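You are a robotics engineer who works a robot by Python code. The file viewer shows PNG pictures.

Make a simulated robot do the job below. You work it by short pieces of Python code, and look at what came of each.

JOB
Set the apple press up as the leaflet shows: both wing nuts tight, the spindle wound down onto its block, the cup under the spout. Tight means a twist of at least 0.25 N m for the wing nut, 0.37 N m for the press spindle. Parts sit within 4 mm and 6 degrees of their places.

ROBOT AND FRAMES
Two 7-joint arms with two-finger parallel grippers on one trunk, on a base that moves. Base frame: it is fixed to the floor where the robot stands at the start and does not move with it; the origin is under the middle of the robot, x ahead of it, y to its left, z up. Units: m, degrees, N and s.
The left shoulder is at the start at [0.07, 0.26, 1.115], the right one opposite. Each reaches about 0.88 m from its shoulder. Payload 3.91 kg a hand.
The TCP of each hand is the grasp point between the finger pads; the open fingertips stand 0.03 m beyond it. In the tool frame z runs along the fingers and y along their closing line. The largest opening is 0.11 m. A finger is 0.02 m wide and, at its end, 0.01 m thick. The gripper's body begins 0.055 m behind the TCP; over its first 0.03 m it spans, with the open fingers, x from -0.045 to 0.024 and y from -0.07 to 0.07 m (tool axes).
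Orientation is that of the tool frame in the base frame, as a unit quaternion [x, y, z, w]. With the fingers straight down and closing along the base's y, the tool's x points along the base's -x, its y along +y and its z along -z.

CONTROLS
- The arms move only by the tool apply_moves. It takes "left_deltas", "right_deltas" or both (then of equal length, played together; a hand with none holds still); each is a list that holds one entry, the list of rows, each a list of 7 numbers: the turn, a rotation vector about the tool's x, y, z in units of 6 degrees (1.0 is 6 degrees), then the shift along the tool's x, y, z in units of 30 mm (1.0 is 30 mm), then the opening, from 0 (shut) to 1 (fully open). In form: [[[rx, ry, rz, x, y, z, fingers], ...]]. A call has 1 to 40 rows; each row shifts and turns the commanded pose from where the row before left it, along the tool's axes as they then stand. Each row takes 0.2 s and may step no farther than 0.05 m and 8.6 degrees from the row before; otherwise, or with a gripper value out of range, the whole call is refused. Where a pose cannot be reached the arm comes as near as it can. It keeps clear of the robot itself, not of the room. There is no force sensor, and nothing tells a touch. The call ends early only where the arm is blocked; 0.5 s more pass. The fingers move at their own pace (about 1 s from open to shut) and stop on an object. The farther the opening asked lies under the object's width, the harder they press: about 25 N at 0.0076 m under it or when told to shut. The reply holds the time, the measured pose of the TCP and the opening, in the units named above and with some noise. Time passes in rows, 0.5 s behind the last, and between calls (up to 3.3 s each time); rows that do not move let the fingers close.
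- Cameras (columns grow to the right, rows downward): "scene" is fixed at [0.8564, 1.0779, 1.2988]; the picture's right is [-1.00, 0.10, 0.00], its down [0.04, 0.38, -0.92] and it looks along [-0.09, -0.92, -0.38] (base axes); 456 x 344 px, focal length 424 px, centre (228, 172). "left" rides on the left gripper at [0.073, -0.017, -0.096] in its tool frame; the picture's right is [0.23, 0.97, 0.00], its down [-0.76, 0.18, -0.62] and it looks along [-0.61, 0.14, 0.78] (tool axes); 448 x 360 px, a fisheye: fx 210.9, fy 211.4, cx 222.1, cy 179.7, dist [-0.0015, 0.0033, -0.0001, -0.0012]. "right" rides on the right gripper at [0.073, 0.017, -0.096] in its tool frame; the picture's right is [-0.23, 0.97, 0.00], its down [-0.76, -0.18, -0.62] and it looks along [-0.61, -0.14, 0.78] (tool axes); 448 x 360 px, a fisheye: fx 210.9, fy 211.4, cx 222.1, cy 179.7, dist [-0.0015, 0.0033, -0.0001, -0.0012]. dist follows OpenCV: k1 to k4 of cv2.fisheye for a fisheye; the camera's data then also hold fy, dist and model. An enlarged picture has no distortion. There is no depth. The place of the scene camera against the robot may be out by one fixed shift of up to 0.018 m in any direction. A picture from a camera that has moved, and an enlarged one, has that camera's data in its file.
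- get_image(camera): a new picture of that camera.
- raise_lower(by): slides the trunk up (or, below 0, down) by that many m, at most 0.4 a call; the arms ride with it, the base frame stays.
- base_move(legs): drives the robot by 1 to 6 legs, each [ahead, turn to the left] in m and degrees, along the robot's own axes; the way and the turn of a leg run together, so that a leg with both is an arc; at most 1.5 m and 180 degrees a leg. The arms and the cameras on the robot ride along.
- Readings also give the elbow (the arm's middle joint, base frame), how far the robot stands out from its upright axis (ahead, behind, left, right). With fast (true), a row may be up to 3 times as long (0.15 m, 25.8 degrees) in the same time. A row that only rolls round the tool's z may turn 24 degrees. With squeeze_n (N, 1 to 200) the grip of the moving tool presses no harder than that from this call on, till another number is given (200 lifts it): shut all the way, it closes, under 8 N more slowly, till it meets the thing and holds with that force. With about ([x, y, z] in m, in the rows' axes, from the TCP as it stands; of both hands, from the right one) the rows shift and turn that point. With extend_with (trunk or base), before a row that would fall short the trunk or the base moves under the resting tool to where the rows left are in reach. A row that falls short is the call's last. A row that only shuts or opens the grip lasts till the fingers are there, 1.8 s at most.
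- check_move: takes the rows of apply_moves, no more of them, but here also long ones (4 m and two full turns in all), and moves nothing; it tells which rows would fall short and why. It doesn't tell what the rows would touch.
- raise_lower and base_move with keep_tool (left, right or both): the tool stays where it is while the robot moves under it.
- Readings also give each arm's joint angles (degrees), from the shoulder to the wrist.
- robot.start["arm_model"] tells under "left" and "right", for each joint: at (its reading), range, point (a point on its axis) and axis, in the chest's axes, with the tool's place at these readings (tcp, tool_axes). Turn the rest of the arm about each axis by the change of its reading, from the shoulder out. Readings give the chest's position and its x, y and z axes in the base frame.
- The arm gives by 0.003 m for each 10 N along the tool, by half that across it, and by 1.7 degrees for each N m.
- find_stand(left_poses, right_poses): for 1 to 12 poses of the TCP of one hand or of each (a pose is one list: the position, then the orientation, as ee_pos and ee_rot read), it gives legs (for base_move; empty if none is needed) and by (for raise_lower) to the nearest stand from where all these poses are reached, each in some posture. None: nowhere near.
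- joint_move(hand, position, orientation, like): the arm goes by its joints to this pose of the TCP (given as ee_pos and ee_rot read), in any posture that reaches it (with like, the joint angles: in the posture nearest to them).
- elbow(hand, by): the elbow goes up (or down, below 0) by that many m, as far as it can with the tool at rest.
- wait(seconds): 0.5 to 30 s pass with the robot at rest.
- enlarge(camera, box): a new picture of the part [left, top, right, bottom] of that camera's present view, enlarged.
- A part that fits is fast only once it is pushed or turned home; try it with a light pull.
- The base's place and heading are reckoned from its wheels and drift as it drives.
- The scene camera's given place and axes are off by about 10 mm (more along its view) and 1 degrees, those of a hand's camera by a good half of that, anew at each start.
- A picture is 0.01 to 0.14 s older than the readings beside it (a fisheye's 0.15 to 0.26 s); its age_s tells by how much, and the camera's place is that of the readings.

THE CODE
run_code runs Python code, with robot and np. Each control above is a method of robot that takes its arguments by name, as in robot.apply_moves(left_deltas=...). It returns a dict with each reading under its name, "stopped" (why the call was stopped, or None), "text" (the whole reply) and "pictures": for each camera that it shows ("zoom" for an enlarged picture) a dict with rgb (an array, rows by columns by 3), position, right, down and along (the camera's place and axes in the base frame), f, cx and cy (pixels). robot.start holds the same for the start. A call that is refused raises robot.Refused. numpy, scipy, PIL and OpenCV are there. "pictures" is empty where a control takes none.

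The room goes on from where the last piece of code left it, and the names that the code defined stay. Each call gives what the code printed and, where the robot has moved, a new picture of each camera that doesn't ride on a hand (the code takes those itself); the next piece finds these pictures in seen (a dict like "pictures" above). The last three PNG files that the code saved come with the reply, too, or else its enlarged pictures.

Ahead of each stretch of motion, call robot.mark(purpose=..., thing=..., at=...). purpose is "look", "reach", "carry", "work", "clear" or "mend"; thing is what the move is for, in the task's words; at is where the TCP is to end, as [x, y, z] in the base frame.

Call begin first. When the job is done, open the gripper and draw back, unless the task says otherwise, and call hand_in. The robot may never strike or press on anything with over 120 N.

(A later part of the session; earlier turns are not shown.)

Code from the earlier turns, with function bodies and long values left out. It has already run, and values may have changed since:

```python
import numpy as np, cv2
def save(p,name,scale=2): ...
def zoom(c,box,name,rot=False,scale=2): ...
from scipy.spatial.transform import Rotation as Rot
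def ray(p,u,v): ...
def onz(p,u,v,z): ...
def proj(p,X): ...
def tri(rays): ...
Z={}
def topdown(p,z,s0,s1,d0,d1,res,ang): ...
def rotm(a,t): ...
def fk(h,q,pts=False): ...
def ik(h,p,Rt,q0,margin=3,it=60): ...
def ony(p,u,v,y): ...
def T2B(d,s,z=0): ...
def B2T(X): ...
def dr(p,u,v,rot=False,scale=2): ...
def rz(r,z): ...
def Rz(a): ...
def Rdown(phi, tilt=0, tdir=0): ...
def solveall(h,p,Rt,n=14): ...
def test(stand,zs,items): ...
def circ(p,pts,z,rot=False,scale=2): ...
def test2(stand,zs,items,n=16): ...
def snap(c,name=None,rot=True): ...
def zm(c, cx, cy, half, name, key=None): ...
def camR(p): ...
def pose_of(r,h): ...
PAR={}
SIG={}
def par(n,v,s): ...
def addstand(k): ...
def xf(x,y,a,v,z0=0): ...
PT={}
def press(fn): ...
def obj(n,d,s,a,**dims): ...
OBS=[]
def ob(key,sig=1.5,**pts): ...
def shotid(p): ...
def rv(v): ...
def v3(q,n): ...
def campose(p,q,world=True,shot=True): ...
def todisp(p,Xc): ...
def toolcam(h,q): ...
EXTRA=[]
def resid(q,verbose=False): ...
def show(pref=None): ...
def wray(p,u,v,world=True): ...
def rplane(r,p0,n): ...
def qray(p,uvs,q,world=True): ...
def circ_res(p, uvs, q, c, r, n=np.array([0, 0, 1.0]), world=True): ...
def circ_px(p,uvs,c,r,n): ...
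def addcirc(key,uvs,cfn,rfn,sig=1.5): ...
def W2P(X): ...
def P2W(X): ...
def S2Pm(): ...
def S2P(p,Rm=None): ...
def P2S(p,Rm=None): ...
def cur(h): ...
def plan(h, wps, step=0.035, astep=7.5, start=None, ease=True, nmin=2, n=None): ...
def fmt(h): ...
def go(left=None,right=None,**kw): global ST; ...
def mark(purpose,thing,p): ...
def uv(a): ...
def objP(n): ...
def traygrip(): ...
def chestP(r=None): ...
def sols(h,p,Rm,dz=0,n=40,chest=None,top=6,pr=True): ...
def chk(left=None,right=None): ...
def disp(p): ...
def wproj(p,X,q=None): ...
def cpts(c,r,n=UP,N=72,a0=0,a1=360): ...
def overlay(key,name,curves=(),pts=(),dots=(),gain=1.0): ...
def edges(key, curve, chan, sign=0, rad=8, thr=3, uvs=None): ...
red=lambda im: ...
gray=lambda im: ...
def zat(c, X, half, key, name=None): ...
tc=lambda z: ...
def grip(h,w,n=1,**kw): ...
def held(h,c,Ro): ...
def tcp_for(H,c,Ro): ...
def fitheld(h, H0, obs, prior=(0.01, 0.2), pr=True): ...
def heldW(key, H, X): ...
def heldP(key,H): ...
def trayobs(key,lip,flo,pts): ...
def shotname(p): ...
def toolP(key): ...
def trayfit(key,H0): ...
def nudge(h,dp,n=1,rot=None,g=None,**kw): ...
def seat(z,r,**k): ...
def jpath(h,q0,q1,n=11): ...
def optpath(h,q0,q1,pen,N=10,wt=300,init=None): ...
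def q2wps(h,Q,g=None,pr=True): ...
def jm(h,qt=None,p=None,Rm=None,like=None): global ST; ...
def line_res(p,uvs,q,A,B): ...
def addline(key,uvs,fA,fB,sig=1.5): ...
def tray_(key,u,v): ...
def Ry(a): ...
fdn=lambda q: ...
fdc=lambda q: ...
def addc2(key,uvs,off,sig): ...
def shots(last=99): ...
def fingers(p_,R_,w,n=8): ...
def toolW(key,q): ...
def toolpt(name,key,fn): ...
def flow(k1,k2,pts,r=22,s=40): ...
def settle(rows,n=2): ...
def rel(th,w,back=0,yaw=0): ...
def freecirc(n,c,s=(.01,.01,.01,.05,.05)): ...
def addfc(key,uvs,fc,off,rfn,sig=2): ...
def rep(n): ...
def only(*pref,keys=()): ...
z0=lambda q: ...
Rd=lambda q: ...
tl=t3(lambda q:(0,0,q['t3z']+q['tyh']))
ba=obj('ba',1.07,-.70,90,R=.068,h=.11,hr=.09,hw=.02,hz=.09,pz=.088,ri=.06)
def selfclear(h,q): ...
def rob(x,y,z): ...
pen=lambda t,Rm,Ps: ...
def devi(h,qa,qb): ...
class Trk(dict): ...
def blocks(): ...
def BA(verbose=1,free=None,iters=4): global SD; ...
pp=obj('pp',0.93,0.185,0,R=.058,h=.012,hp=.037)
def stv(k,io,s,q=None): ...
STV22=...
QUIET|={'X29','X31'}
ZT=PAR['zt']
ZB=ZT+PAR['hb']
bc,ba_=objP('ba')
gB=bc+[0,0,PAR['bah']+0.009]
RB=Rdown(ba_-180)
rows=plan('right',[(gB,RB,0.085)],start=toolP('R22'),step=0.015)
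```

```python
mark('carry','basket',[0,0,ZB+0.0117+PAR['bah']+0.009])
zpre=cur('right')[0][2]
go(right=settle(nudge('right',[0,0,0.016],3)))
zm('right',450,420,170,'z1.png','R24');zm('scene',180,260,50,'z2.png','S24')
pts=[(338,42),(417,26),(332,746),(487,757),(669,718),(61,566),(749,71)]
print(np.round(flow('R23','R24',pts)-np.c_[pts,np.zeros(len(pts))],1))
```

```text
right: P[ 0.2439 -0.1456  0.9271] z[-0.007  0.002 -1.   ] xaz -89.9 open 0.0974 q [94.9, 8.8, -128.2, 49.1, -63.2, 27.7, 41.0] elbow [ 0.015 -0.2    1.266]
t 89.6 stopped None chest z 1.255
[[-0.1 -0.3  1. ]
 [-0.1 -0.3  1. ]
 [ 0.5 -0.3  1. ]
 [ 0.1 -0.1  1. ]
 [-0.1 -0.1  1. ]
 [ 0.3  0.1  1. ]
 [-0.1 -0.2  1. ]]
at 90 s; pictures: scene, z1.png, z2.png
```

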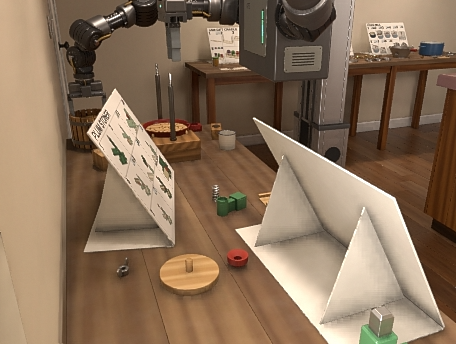

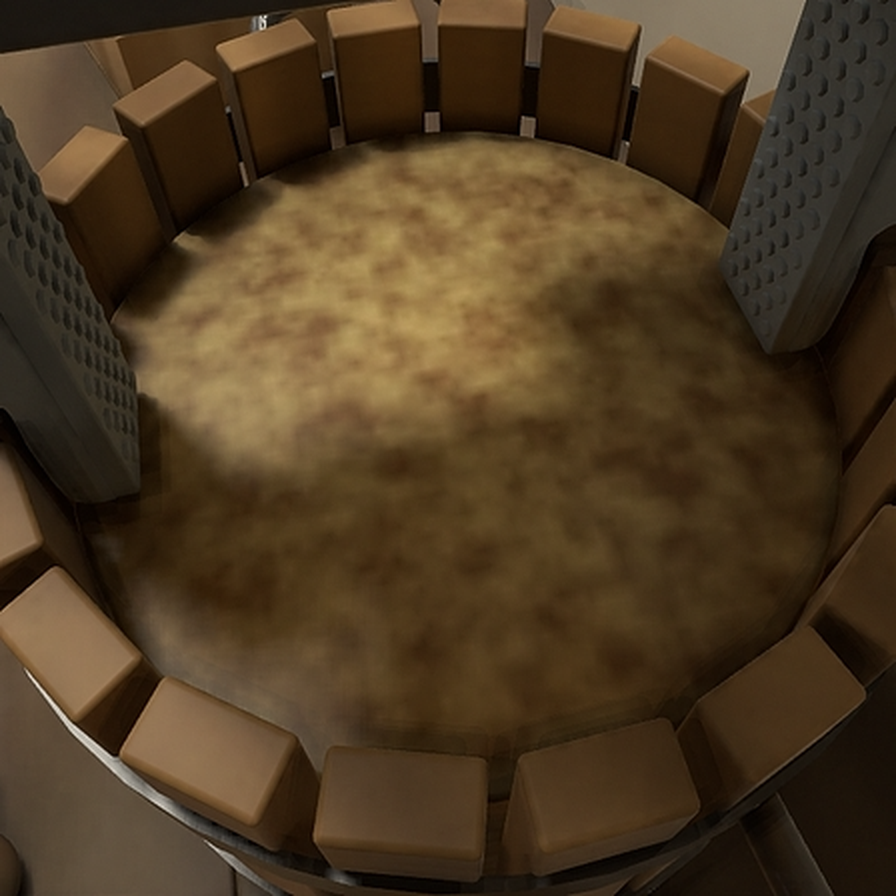

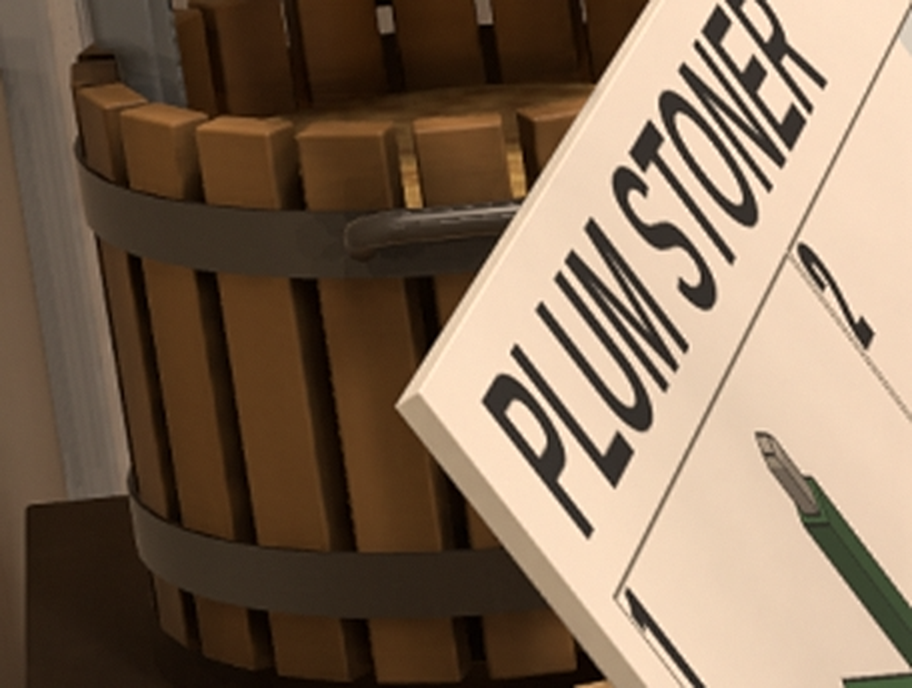

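```python
wps=[((0.243,-0.146,0.99),Rdown(-89),None),((0.215,-0.10,1.045),Rdown(-65),None),((0.15,-0.015,1.047),Rdown(-12),None),((0.08,0,1.042),Rdown(-0.2),None),((0,0,1.025),Rdown(-0.2),None)]
rows=settle(plan('right',wps,step=0.02,astep=5));print(len(rows))
if chk(right=rows):
    go(right=rows);pr=snap('right','r.png');zm('right',450,420,170,'z1.png','R25');zm('scene',345,235,85,'z2.png','S25')
    print(np.round(flow('R23','R25',pts)-np.c_[pts,np.zeros(len(pts))],1))
```

```text
31
CHK every row is in reach
right: P[-0.0025  0.0018  1.0262] z[ 0.006 -0.003 -1.   ] xaz -0.0 open 0.0971 q [116.0, 10.8, -117.1, 122.8, -58.6, 10.1, 14.5] elbow [-0.019 -0.206  1.405]
t 99.0 stopped None chest z 1.2533
[[  3.4  -0.1   0.9]
 [-22.6   3.6   0.8]
 [-40.    9.    0.6]
 [ -2.   40.    0.7]
 [ 10.9  29.8   0.8]
 [  1.4   1.4   0.7]
 [ -5.3  14.6   0.7]]
at 100 s; pictures: scene, r.png, z1.png, z2.png
```

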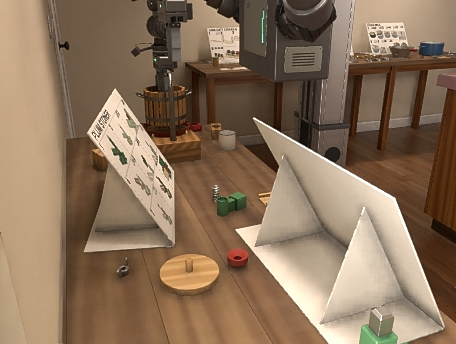

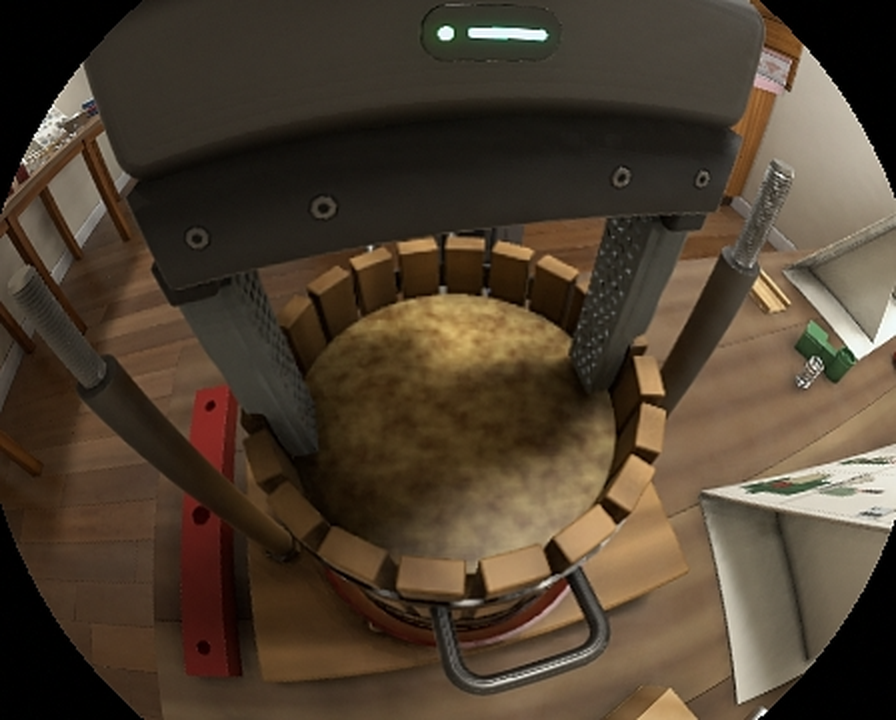

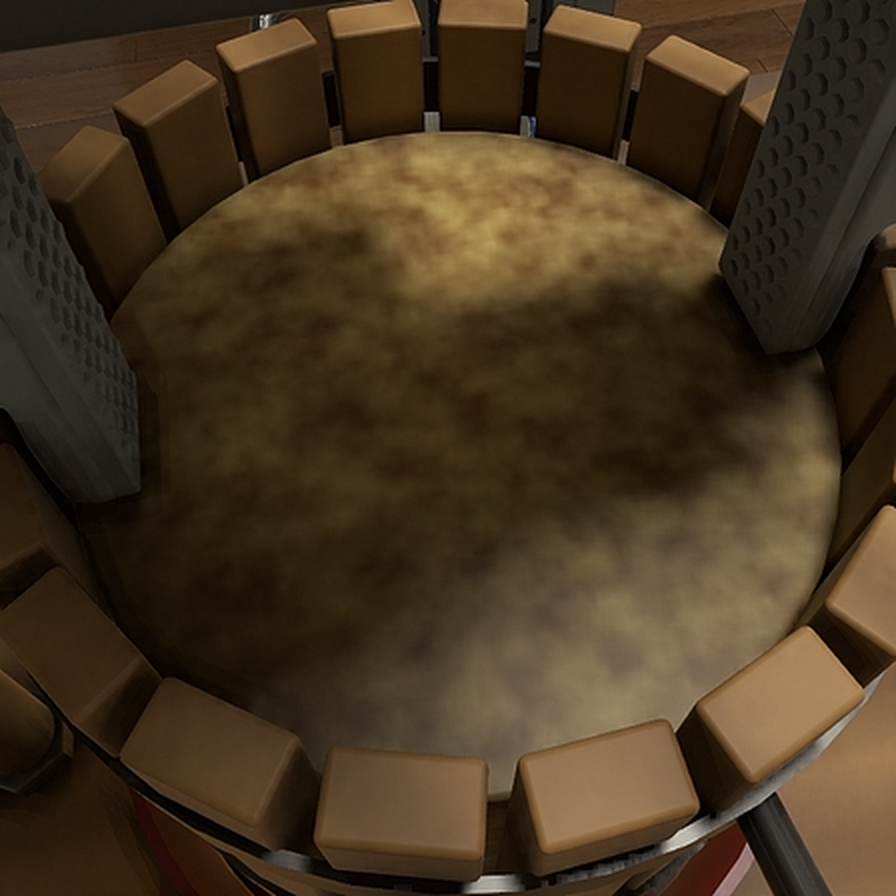

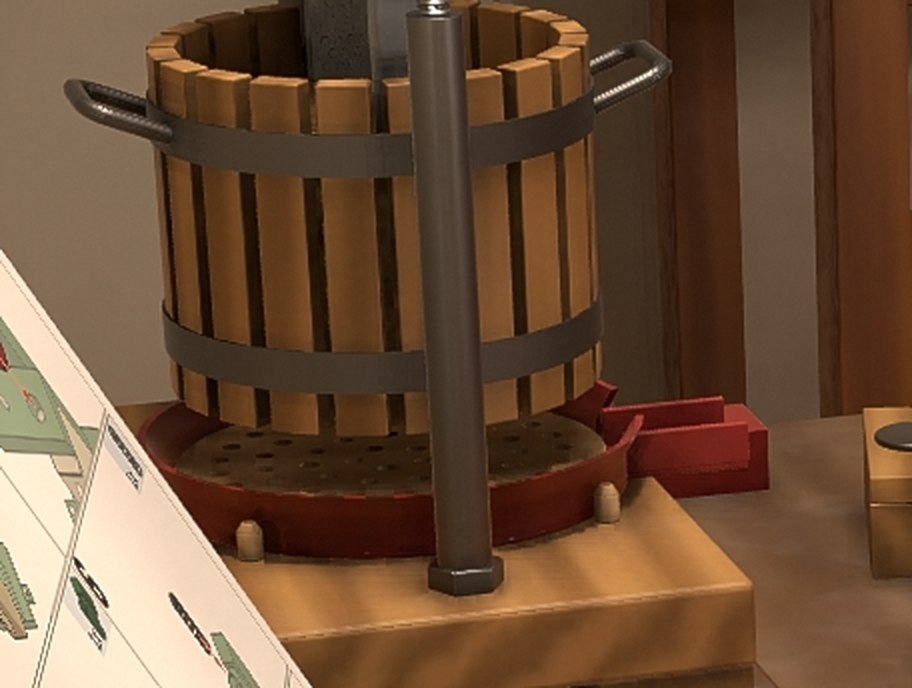

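```python
zm('right',755,215,62,'z1.png','R25a');zm('right',470,590,125,'z2.png','R25b');zm('left',140,420,70,'z3.png','L25')
```

```text
at 103 s; pictures: z1.png, z2.png, z3.png
```

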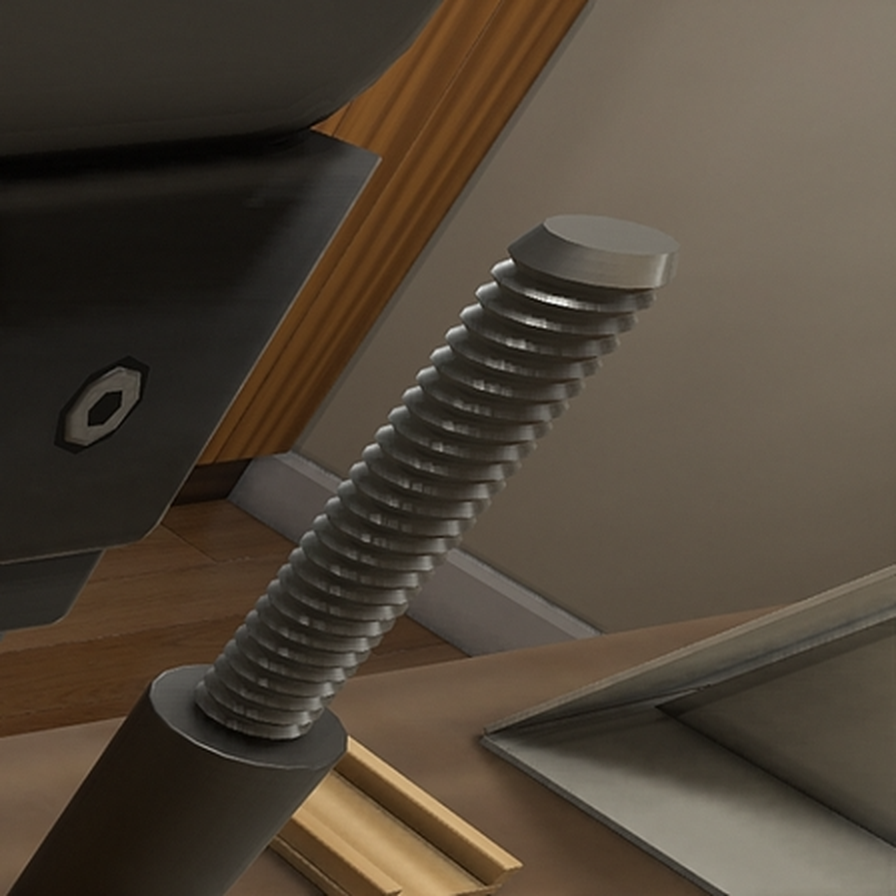

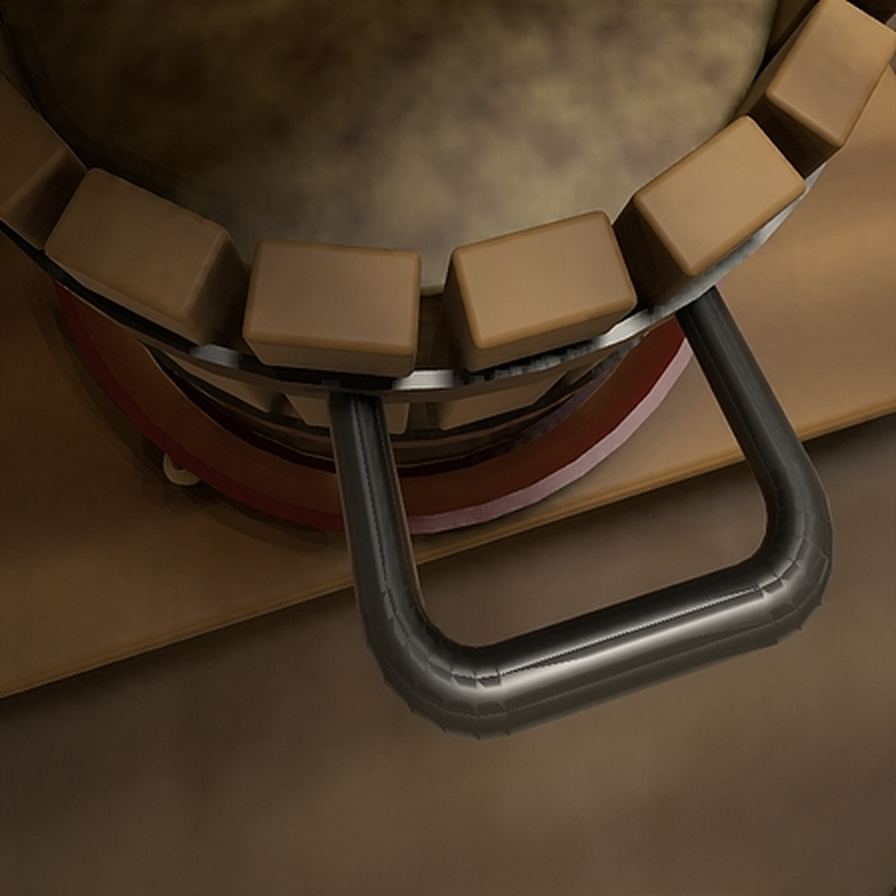

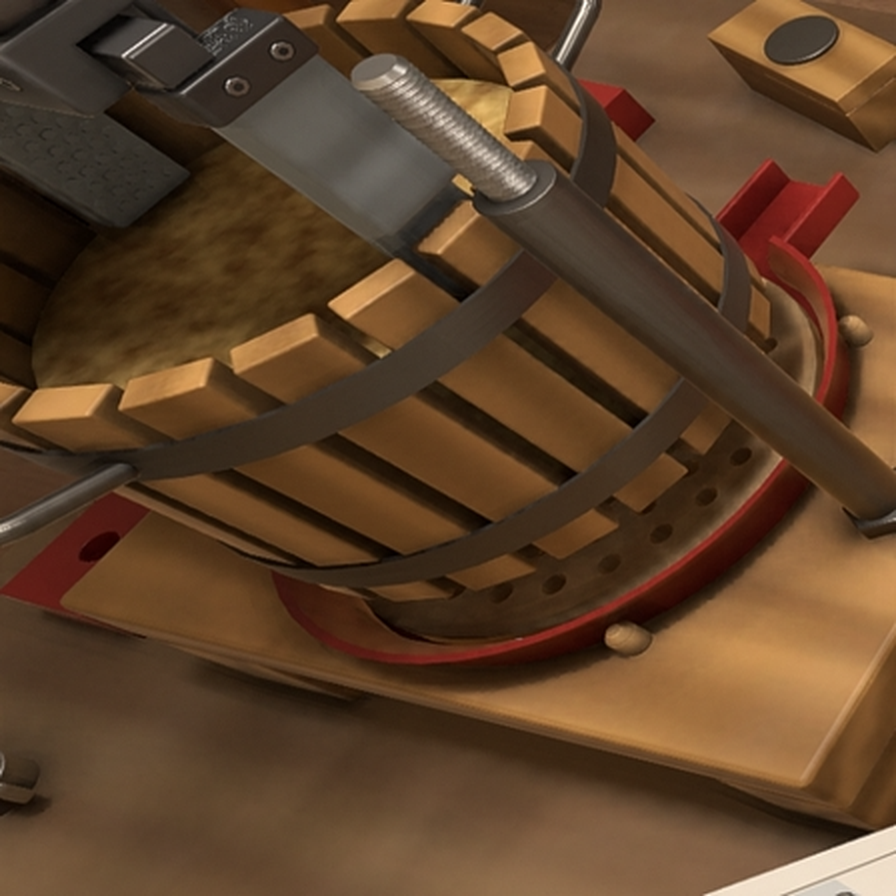

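```python
zm('right',255,630,62,'z1.png','R25c');zm('right',670,540,62,'z2.png','R25d');zm('right',65,335,45,'z3.png','R25e')
```

```text
at 105 s; pictures: z1.png, z2.png, z3.png
```

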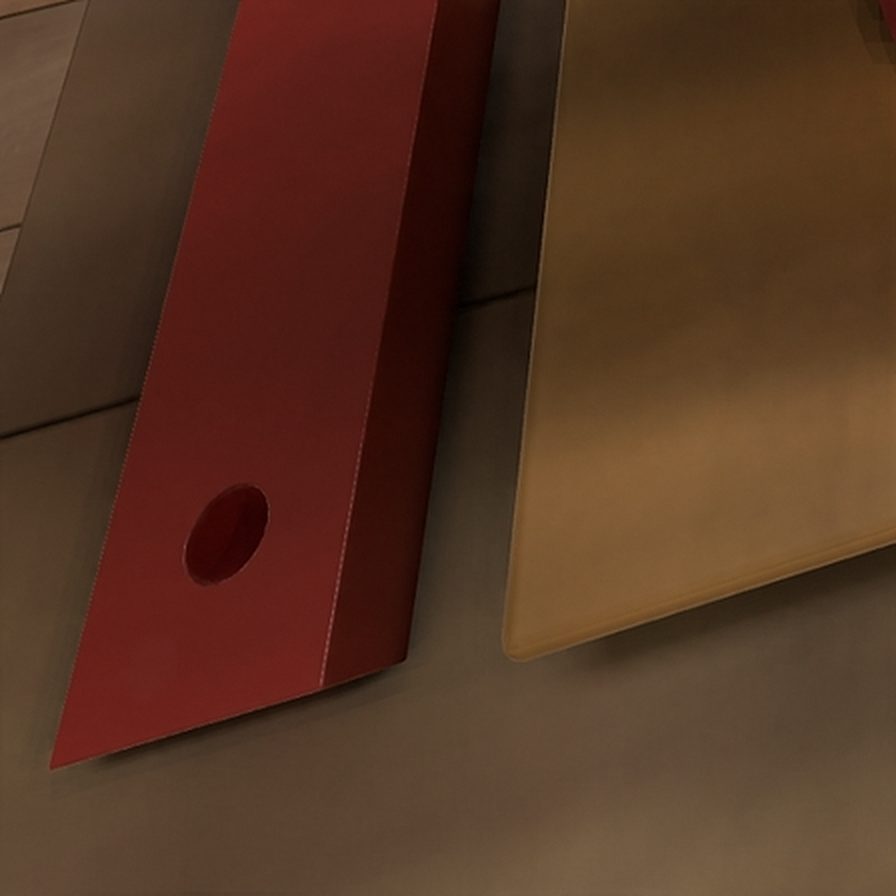

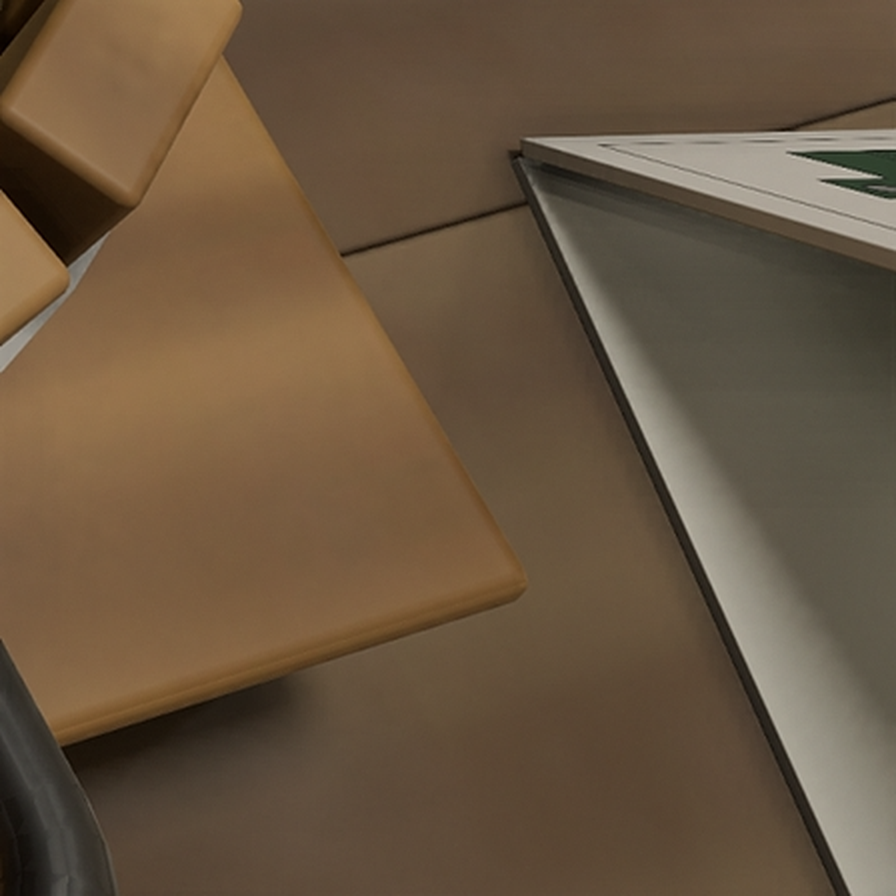

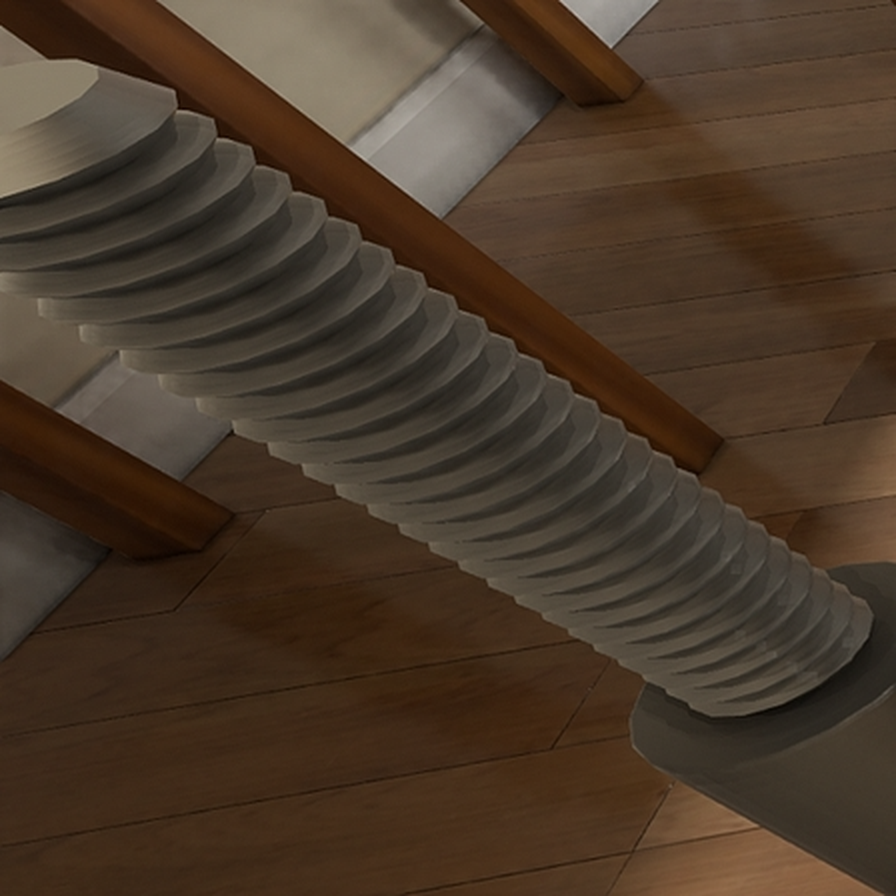

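```python
def merge(*keys):
    ps_=[Z[k] for k in keys];pos=np.mean([p['position'] for p in ps_],0);Rm=Rot.from_matrix([camR(p) for p in ps_]).mean().as_matrix()
    for p in ps_: p.update(position=pos,right=Rm[:,0],down=Rm[:,1],along=Rm[:,2],_R=Rm)
zm('right',450,420,170,'z1.png','R25z');print(np.round(flow('R25','R25z',pts,s=6)-np.c_[pts,np.zeros(len(pts))],1))
merge('R25','R25a','R25b','R25c','R25d','R25e','R25z')
ob('R25a',sig=5,topL=(611,235),shL=(248,716));ob('R25c',sig=4,h1=(226,535),bmBL=(321,686),bmBR=(49,769),BR=(507,657));ob('R25d',sig=5,BL=(526,590))
addcirc('R25b',[(70,340),(150,440),(260,512),(430,533),(520,510),(600,460),(670,385)],tl,lambda q:q['tyR'],3)
ob('L25',sig=2.5,topL=(374,69),shL=(514,188),pinBL=(612,636),pinFL=(844,322),BL=(806,784),disc=(801,40),s3R=(771,159),s3L=(842,172),bkFR=(767,-5) ) ;OBS.pop()
def freeobj(n,c,yaw):
    c_=P2W(c)
    for k_,v_,s_ in zip('xyzabc',list(c_)+[0,0,np.radians(yaw)],(.01,.01,.01,.05,.05,.1)): par(n+k_,v_,s_)
    Rf=lambda q:rotm([0,0,1],q['pa'])@rv([q[n+'a'],q[n+'b'],0])@rotm([0,0,1],q[n+'c'])
    return lambda fn:(lambda q:np.array([q[n+'x'],q[n+'y'],q[n+'z']])+Rf(q)@np.array(fn(q))),Rf
def addoc(key,uvs,fo,cfn,rfn,sig=2):
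    shotname(Z[key]);EXTRA.append(lambda q:circ_res(Z[key],uvs,q,fo[0](cfn)(q),rfn(q),fo[1](q)[:,2])/sig)
def repo(n): print(n,'P',np.round(W2P([PAR[n+'x'],PAR[n+'y'],PAR[n+'z']-PAR['zt']-PAR['hb']])*1000,1),'rot',np.round(np.degrees([PAR[n+k] for k in 'abc']),1),'sd',np.round([SD[n+k]*1000 for k in 'xyz'],1),np.round([np.degrees(SD[n+k]) for k in 'abc'],1))
b2=freeobj('b2',[0,0,0.91],180)
STV25={(0,'o',1):(327,10),(0,'i',1):(335,41),(0,'i',-1):(420,26),(1,'o',1):(216,46),(1,'i',1):(232,72),(1,'i',-1):(317,41),(2,'o',1):(113,104),(2,'o',-1):(187,60),(-3,'o',-1):(750,72),(-3,'o',1):(673,35),(-2,'o',-1):(642,23),(7,'i',-1):(62,566),(8,'i',-1):(162,677),(8,'i',1):(295,735),(8,'o',-1):(119,753),(9,'i',-1):(328,746),(9,'i',1):(488,757),(9,'o',-1):(314,846),(9,'o',1):(485,858),(10,'i',-1):(517,755),(10,'i',1):(669,717),(10,'o',1):(701,810),(10,'o',-1):(536,855),(11,'i',-1):(696,707),(11,'i',1):(811,626),(11,'o',1):(865,692),(11,'o',-1):(747,783)}
for (k,io,s),uv_ in STV25.items():
    PT[f'b2{k}{io}{s}']=b2[0](lambda q,k=k,io=io,s=s:stv(k,io,s,q));OBS.append(('R25',f'b2{k}{io}{s}',uv_,3))
addoc('S25',[(200,412),(240,428),(295,435),(360,436),(500,426),(548,413),(585,393)],b2,lambda q:(0,0,0),lambda q:q['baR'],2.5)
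addoc('S25',[(147,47),(175,70),(230,80),(290,87),(400,84),(495,72),(560,58),(590,38)],b2,lambda q:(0,0,q['bah']),lambda q:q['baR'],2.5)
addoc('L25',[(410,602),(500,584),(585,546),(660,493),(715,440)],b2,lambda q:(0,0,0),lambda q:q['baR'],3)
BA();repo('b2');shots(2);print(toolP('R25')[0],cur('right')[0]);print(objP('t3'))
```

```text
[[ 0.  -0.3  1. ]
 [-0.  -0.2  1. ]
 [ 0.2 -0.   1. ]
 [-0.1 -0.1  1. ]
 [-0.3 -0.2  1. ]
 [ 0.2  0.2  1. ]
 [-0.1 -0.   1. ]]
R1base hobFR [-0.2  4.1]
R21c bkBR [-4.8 -5.6]
rms 0.78
b2 P [-0.5  0.8 40. ] rot [  0.   -0.3 179.5] sd [1.  1.1 0.5] [0.2 0.2 0.1]
R25 2 [ 0.2 -1.1 -0.1] [-0.05 -0.01  0.08]
L25 2 [ 0.3  0.4 -0.4] [ 0.13 -0.03 -0.03]
[-0.0019  0.0009  1.0242] [-0.0023  0.0015  1.0262]
(array([-0.0006, -0.0004,  0.8006]), np.float64(-1.131659946012198))
at 107 s; pictures: z1.png
```

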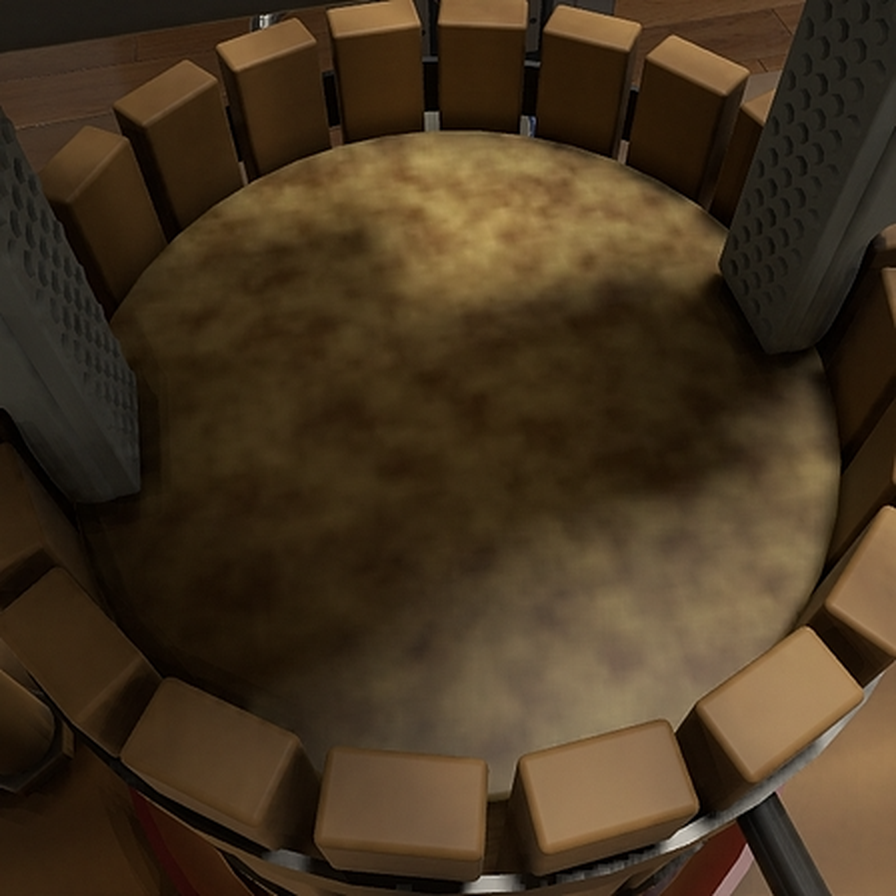

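```python
p0,R0=cur('right')
rows=plan('right',[(p0+[0.0001,-0.001,-0.012],Rz(0.3)@R0,None),(p0+[0.0001,-0.001,-0.0322],Rz(0.3)@R0,None)],step=0.006)
go(right=settle(rows));zm('scene',345,235,85,'z2.png','S26');zm('right',470,590,125,'z1.png','R26b')
q=PAR;overlay('S26','z2.png',[cpts(P2W([0,0,ZB+0.0117+q['bah']]),q['baR'])])
```

```text
right: P[-0.0005 -0.0016  0.9976] z[ 0.004 -0.001 -1.   ] xaz -0.0 open 0.0971 q [112.3, 10.5, -118.8, 121.6, -58.2, 6.5, 13.2] elbow [-0.011 -0.207  1.386]
t 111.5 stopped None chest z 1.2534
at 112 s; pictures: scene, z1.png, z2.png
```

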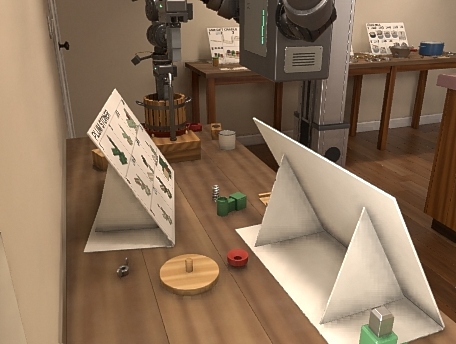

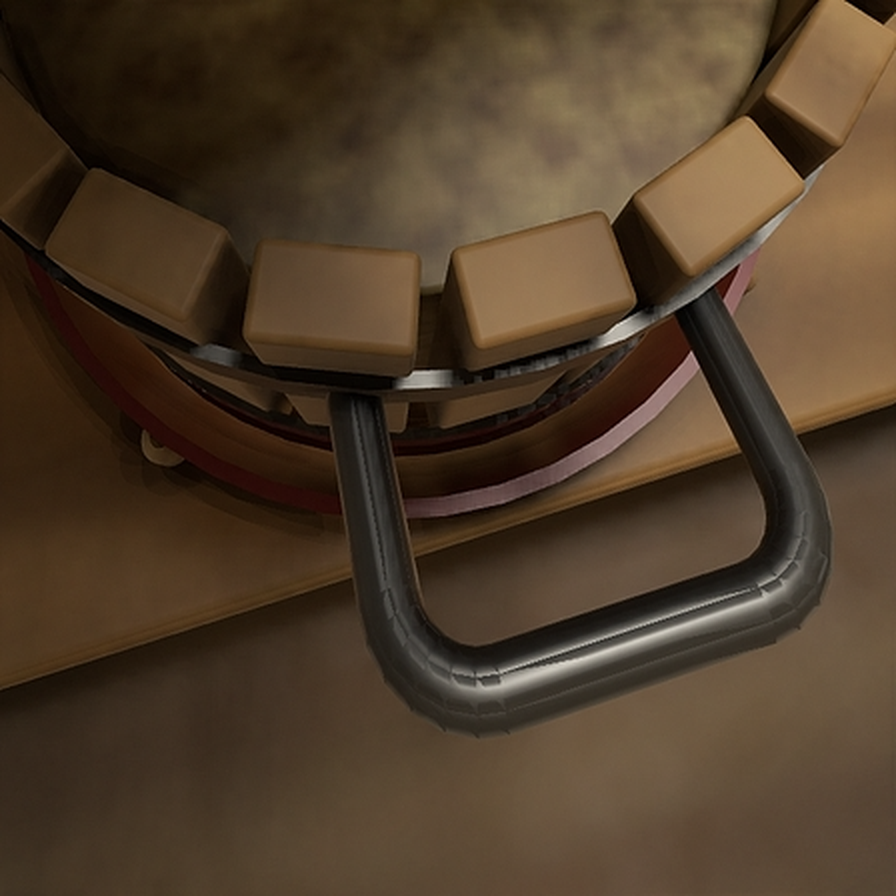

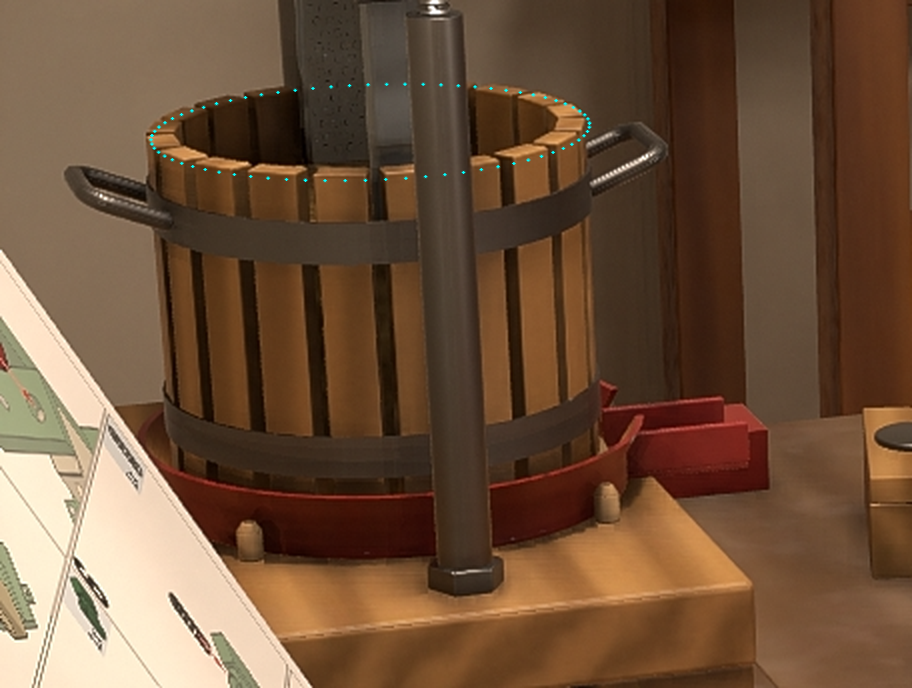

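```python
p0,R0=cur('right');pc,_=objP('pp');gP=pc+[0,0,PAR['pph']+0.033]
mark('clear','basket',[0,-0.02,1.16])
go(right=[[0,0,0,0,0,0,0.082/0.11]])
rr=settle(plan('right',[(p0+[0,0,0.06],R0,0.075),((-0.01,-0.02,1.17),Rdown(0),0.06)],step=0.03))
if chk(right=rr):
    go(right=rr);zm('right',440,470,170,'z1.png','R27');zm('scene',345,235,85,'z2.png','S27')
rl=settle(plan('left',[((0.085,0.66,1.16),Rdown(0),0.04),((0.112,0.735,1.03),Rdown(0),0.035),(gP+[0,0,0.045],Rdown(0),0.03)]))
rr=plan('right',[((-0.04,-0.2,1.20),Rdown(-40),0.06)],n=len(rl))
chk(left=rl,right=rr)
```

```text
right: P[-0.0015 -0.0007  0.9975] z[ 0.     0.002 -1.   ] xaz -0.0 open 0.082 q [112.7, 10.1, -120.0, 121.7, -57.0, 6.3, 13.3] elbow [-0.009 -0.204  1.385]
t 112.8 stopped None chest z 1.256
CHK every row is in reach
right: P[-0.0094 -0.0205  1.1716] z[ 0.002 -0.002 -1.   ] xaz 0.3 open 0.0603 q [133.3, 17.9, -109.4, 122.3, -63.0, 31.8, 10.6] elbow [-0.09  -0.247  1.499]
t 115.5 stopped None chest z 1.2539
CHK left hand would fall short: row 8, 9 (row 8: joint 3, 5 at its end (1 is at the shoulder); short by 0.024 m and 0.0 degrees; another posture of the arm reaches the last pose; with extend_with the robot looks for a place from which the rows are in reach)
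at 116 s; pictures: scene, z1.png, z2.png
```

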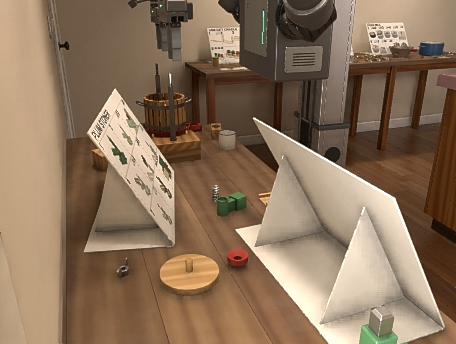

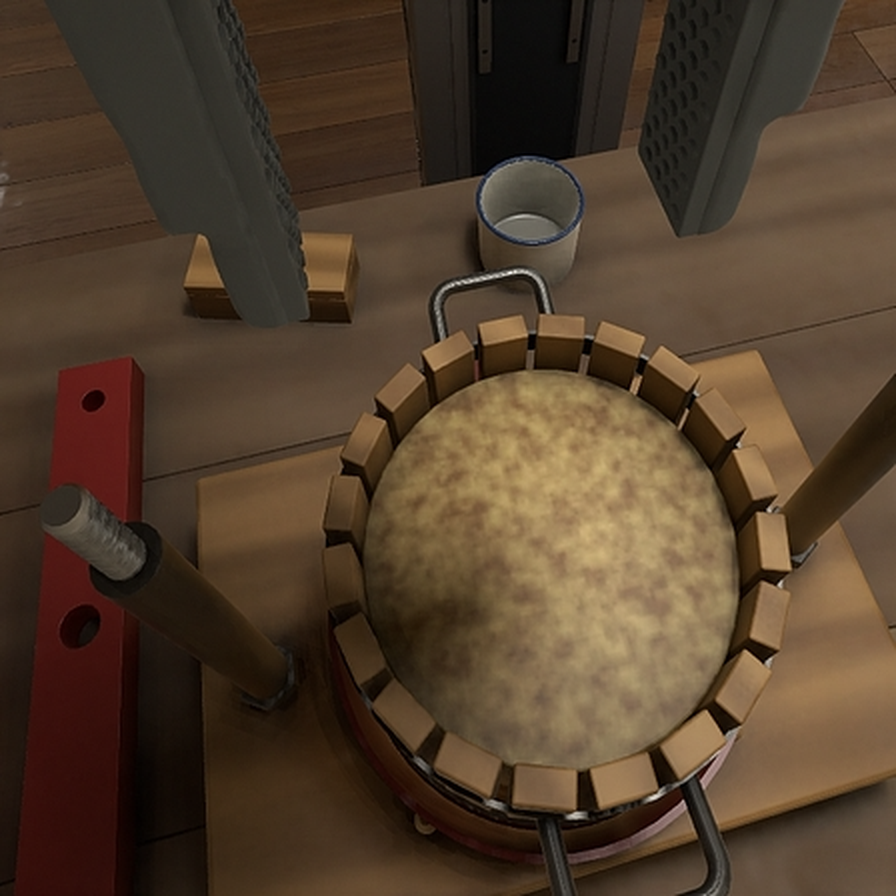

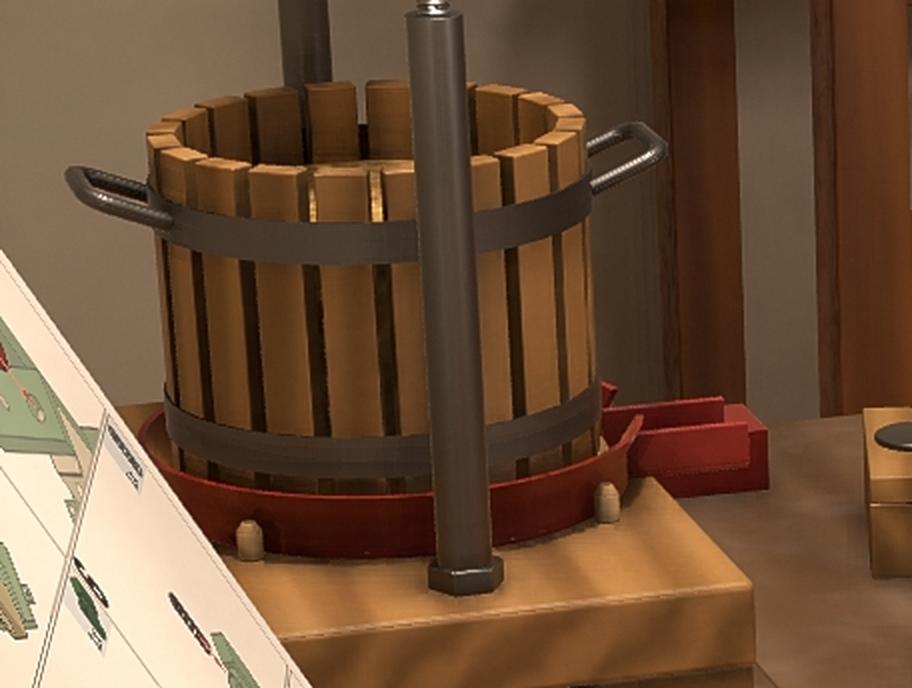

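```python
b3=freeobj('b3',[0,0,0.88],180);SIG['b3a']=SIG['b3b']=0.003
STV27={(0,'o',1):(477,324),(0,'o',-1):(521,314),(0,'i',1):(481,345),(0,'i',-1):(527,335),(-1,'o',1):(539,314),(-1,'o',-1):(585,316),(-5,'o',-1):(793,571),(-6,'o',-1):(793,571),(-6,'i',1):(754,513),(-6,'o',1):(785,514),(-7,'o',1):(790,591),(-7,'o',-1):(779,652),(9,'i',-1):(514,765),(9,'i',1):(578,769),(9,'o',-1):(510,805),(10,'i',-1):(590,767),(10,'i',1):(650,753),(10,'o',1):(657,790),(8,'o',-1):(432,768),(8,'i',-1):(446,731),(4,'o',1):(323,526),(4,'o',-1):(331,478),(2,'o',1):(374,399),(2,'o',-1):(408,363)}
del STV27[(-5,'o',-1)]
for (k,io,s),uv_ in STV27.items():
    PT[f'b3{k}{io}{s}']=b3[0](lambda q,k=k,io=io,s=s:stv(k,io,s,q));OBS.append(('R27',f'b3{k}{io}{s}',uv_,2))
ob('R27',sig=2,topR=(62,504),shR=(125,560),FL=(757,350),FR=(197,479),h3=(93,401),h2=(80,626),bmFL=(133,357),bmFR=(59,369),bkFL=(352,234),bkBL=(344,289),bkBR=(183,289))
addoc('S27',[(147,138),(175,160),(230,171),(290,177),(400,175),(495,161),(560,145),(587,122),(330,82),(220,99),(510,86)],b3,lambda q:(0,0,q['bah']),lambda q:q['baR'],2.5)
BA();repo('b3');shots(1)
ZT=PAR['zt'];ZB=ZT+PAR['hb'];pc,_=objP('pp');gP=pc+[0,0,PAR['pph']+0.033]
for tl_,td in ((12,-30),(12,-90),(15,0)):
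    rl=settle(plan('left',[((0.085,0.62,1.15),Rdown(0,tl_,td),0.04),((0.112,0.73,1.03),Rdown(0,tl_*.7,td),0.035),(gP+[0,0,0.045],Rdown(0),0.03)]))
    print(tl_,td);chk(left=rl)
```

```text
R1base hobFR [-0.2  4.1]
R21c bkBR [-4.6 -5.8]
rms 0.77
b3 P [ 1.  -0.9 12.7] rot [ -0.    0.  179.6] sd [0.9 1.1 0.6] [0.1 0.2 0.1]
R27 2 [ 0.2 -0.7  0. ] [-0.05  0.03  0.04]
12 -30
CHK every row is in reach
12 -90
CHK every row is in reach
15 0
CHK every row is in reach
at 116 s; pictures: scene
```

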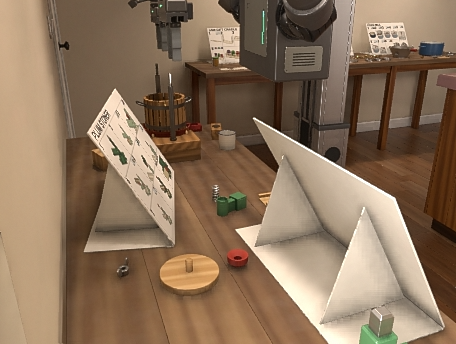

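```python
mark('reach','pressing plate',gP)
rl=settle(plan('left',[((0.085,0.62,1.15),Rdown(0,12,-90),0.04),((0.112,0.73,1.03),Rdown(0,8,-90),0.035),(gP+[0,0,0.045],Rdown(0),0.03)]))
rr=plan('right',[((-0.01,-0.2,1.19),Rdown(-30),0.06)],n=12)
rr=rr+[[0]*6+[rr[-1][6]]]*(len(rl)-len(rr))
if chk(left=rl,right=rr):
    go(left=rl,right=rr);pl=snap('left','l.png');zm('left',450,480,150,'z1.png','L28');print(gP)
```

```text
CHK every row is in reach
left: P[0.1168 0.7388 0.8923] z[-0.002 -0.002 -1.   ] xaz 0.0 open 0.0311 q [92.9, 61.8, -123.2, 61.4, -63.2, 15.5, -83.1] elbow [-0.097  0.69   1.249]
right: P[-0.0114 -0.1972  1.189 ] z[-0.002  0.001 -1.   ] xaz -29.9 open 0.0603 q [140.8, 41.5, -120.6, 124.3, -74.1, 33.2, 13.1] elbow [-0.173 -0.385  1.478]
t 119.8 stopped None chest z 1.2574
[0.1141 0.7386 0.8473]
at 120 s; pictures: scene, l.png, z1.png
```

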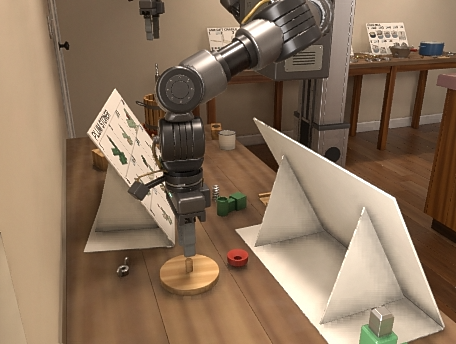

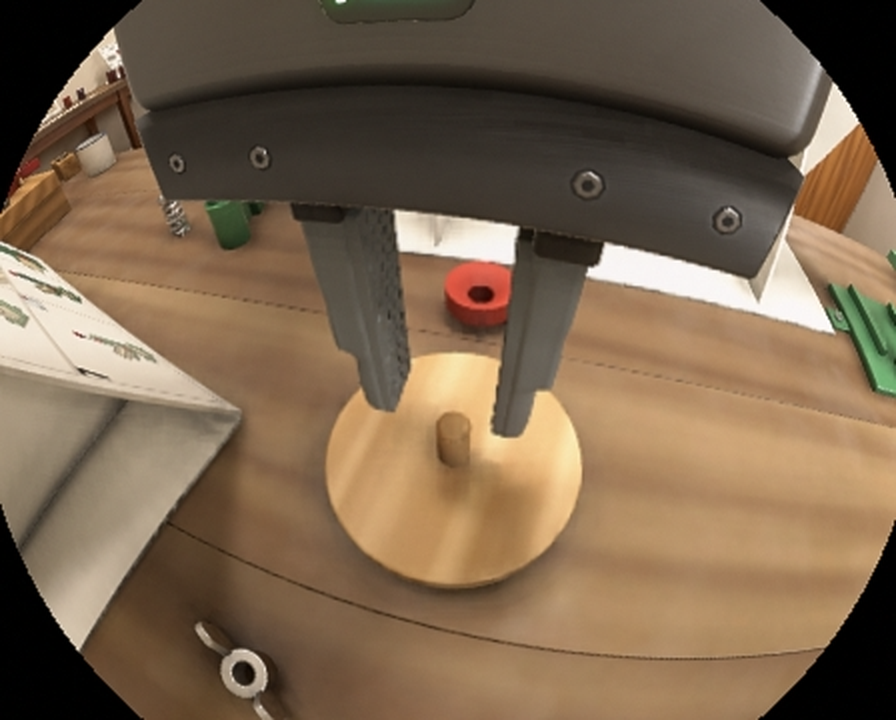

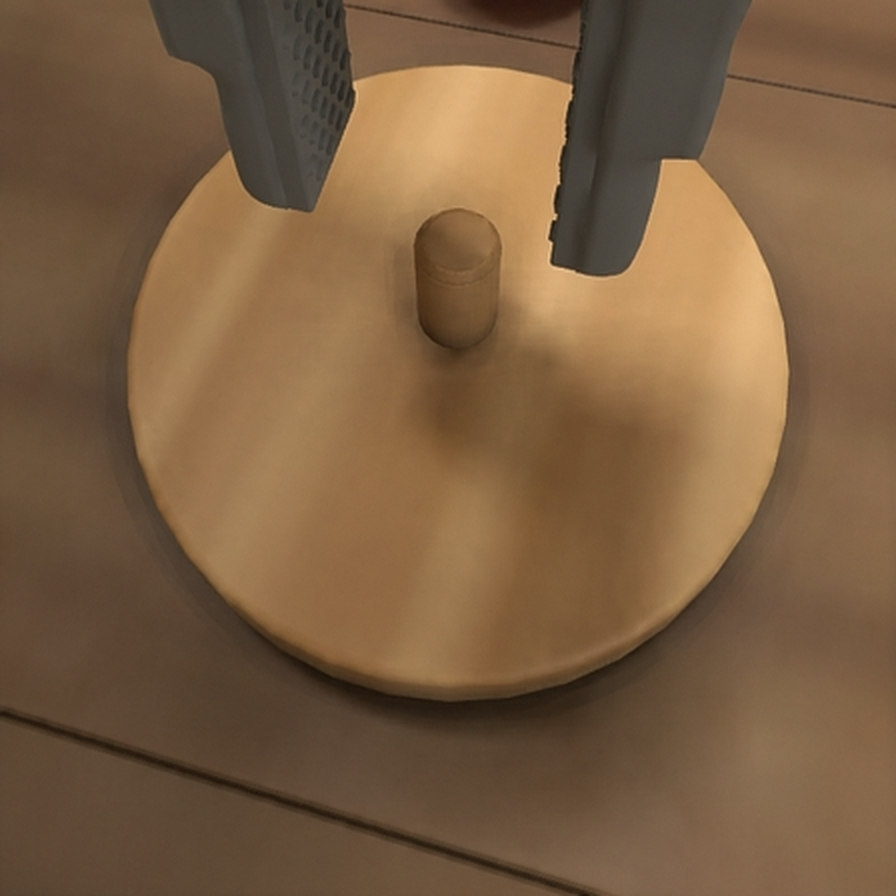

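```python
addcirc('L28',[(460,65),(370,76),(570,82),(210,172),(150,262),(127,380),(150,505),(200,575),(715,177),(770,275),(790,380),(765,495),(715,570)],pp(lambda q:(0,0,q['pph'])),lambda q:q['ppR'],2.5);ob('L28',sig=3,peg=(458,240))
BA(0);pc,_=objP('pp');gP=pc+[0,0,PAR['pph']+0.033];print(gP,toolP('L28')[0]);shots(1)
zm('left',243,670,52,'z1.png','L28n');zm('scene',246,535,38,'z2.png','S28n')
rows=plan('left',[(gP,Rdown(0),0.024)],start=toolP('L28'),step=0.018)
go(left=settle(rows+[[0]*7],1));zm('left',450,440,150,'z3.png','L29')
```

```text
rms 0.77
[0.114  0.7386 0.8475] [0.117  0.7381 0.8917]
L28 2 [ 0.3 -0.3 -1.1] [-0.03 -0.06  0.01]
left: P[0.1141 0.7409 0.8483] z[-0.001  0.004 -1.   ] xaz -0.0 open 0.0128 q [85.9, 60.1, -122.5, 58.3, -57.3, 16.0, -82.3] elbow [-0.092  0.678  1.224]
t 121.8 stopped None chest z 1.2574
at 122 s; pictures: scene, z1.png, z2.png, z3.png
```

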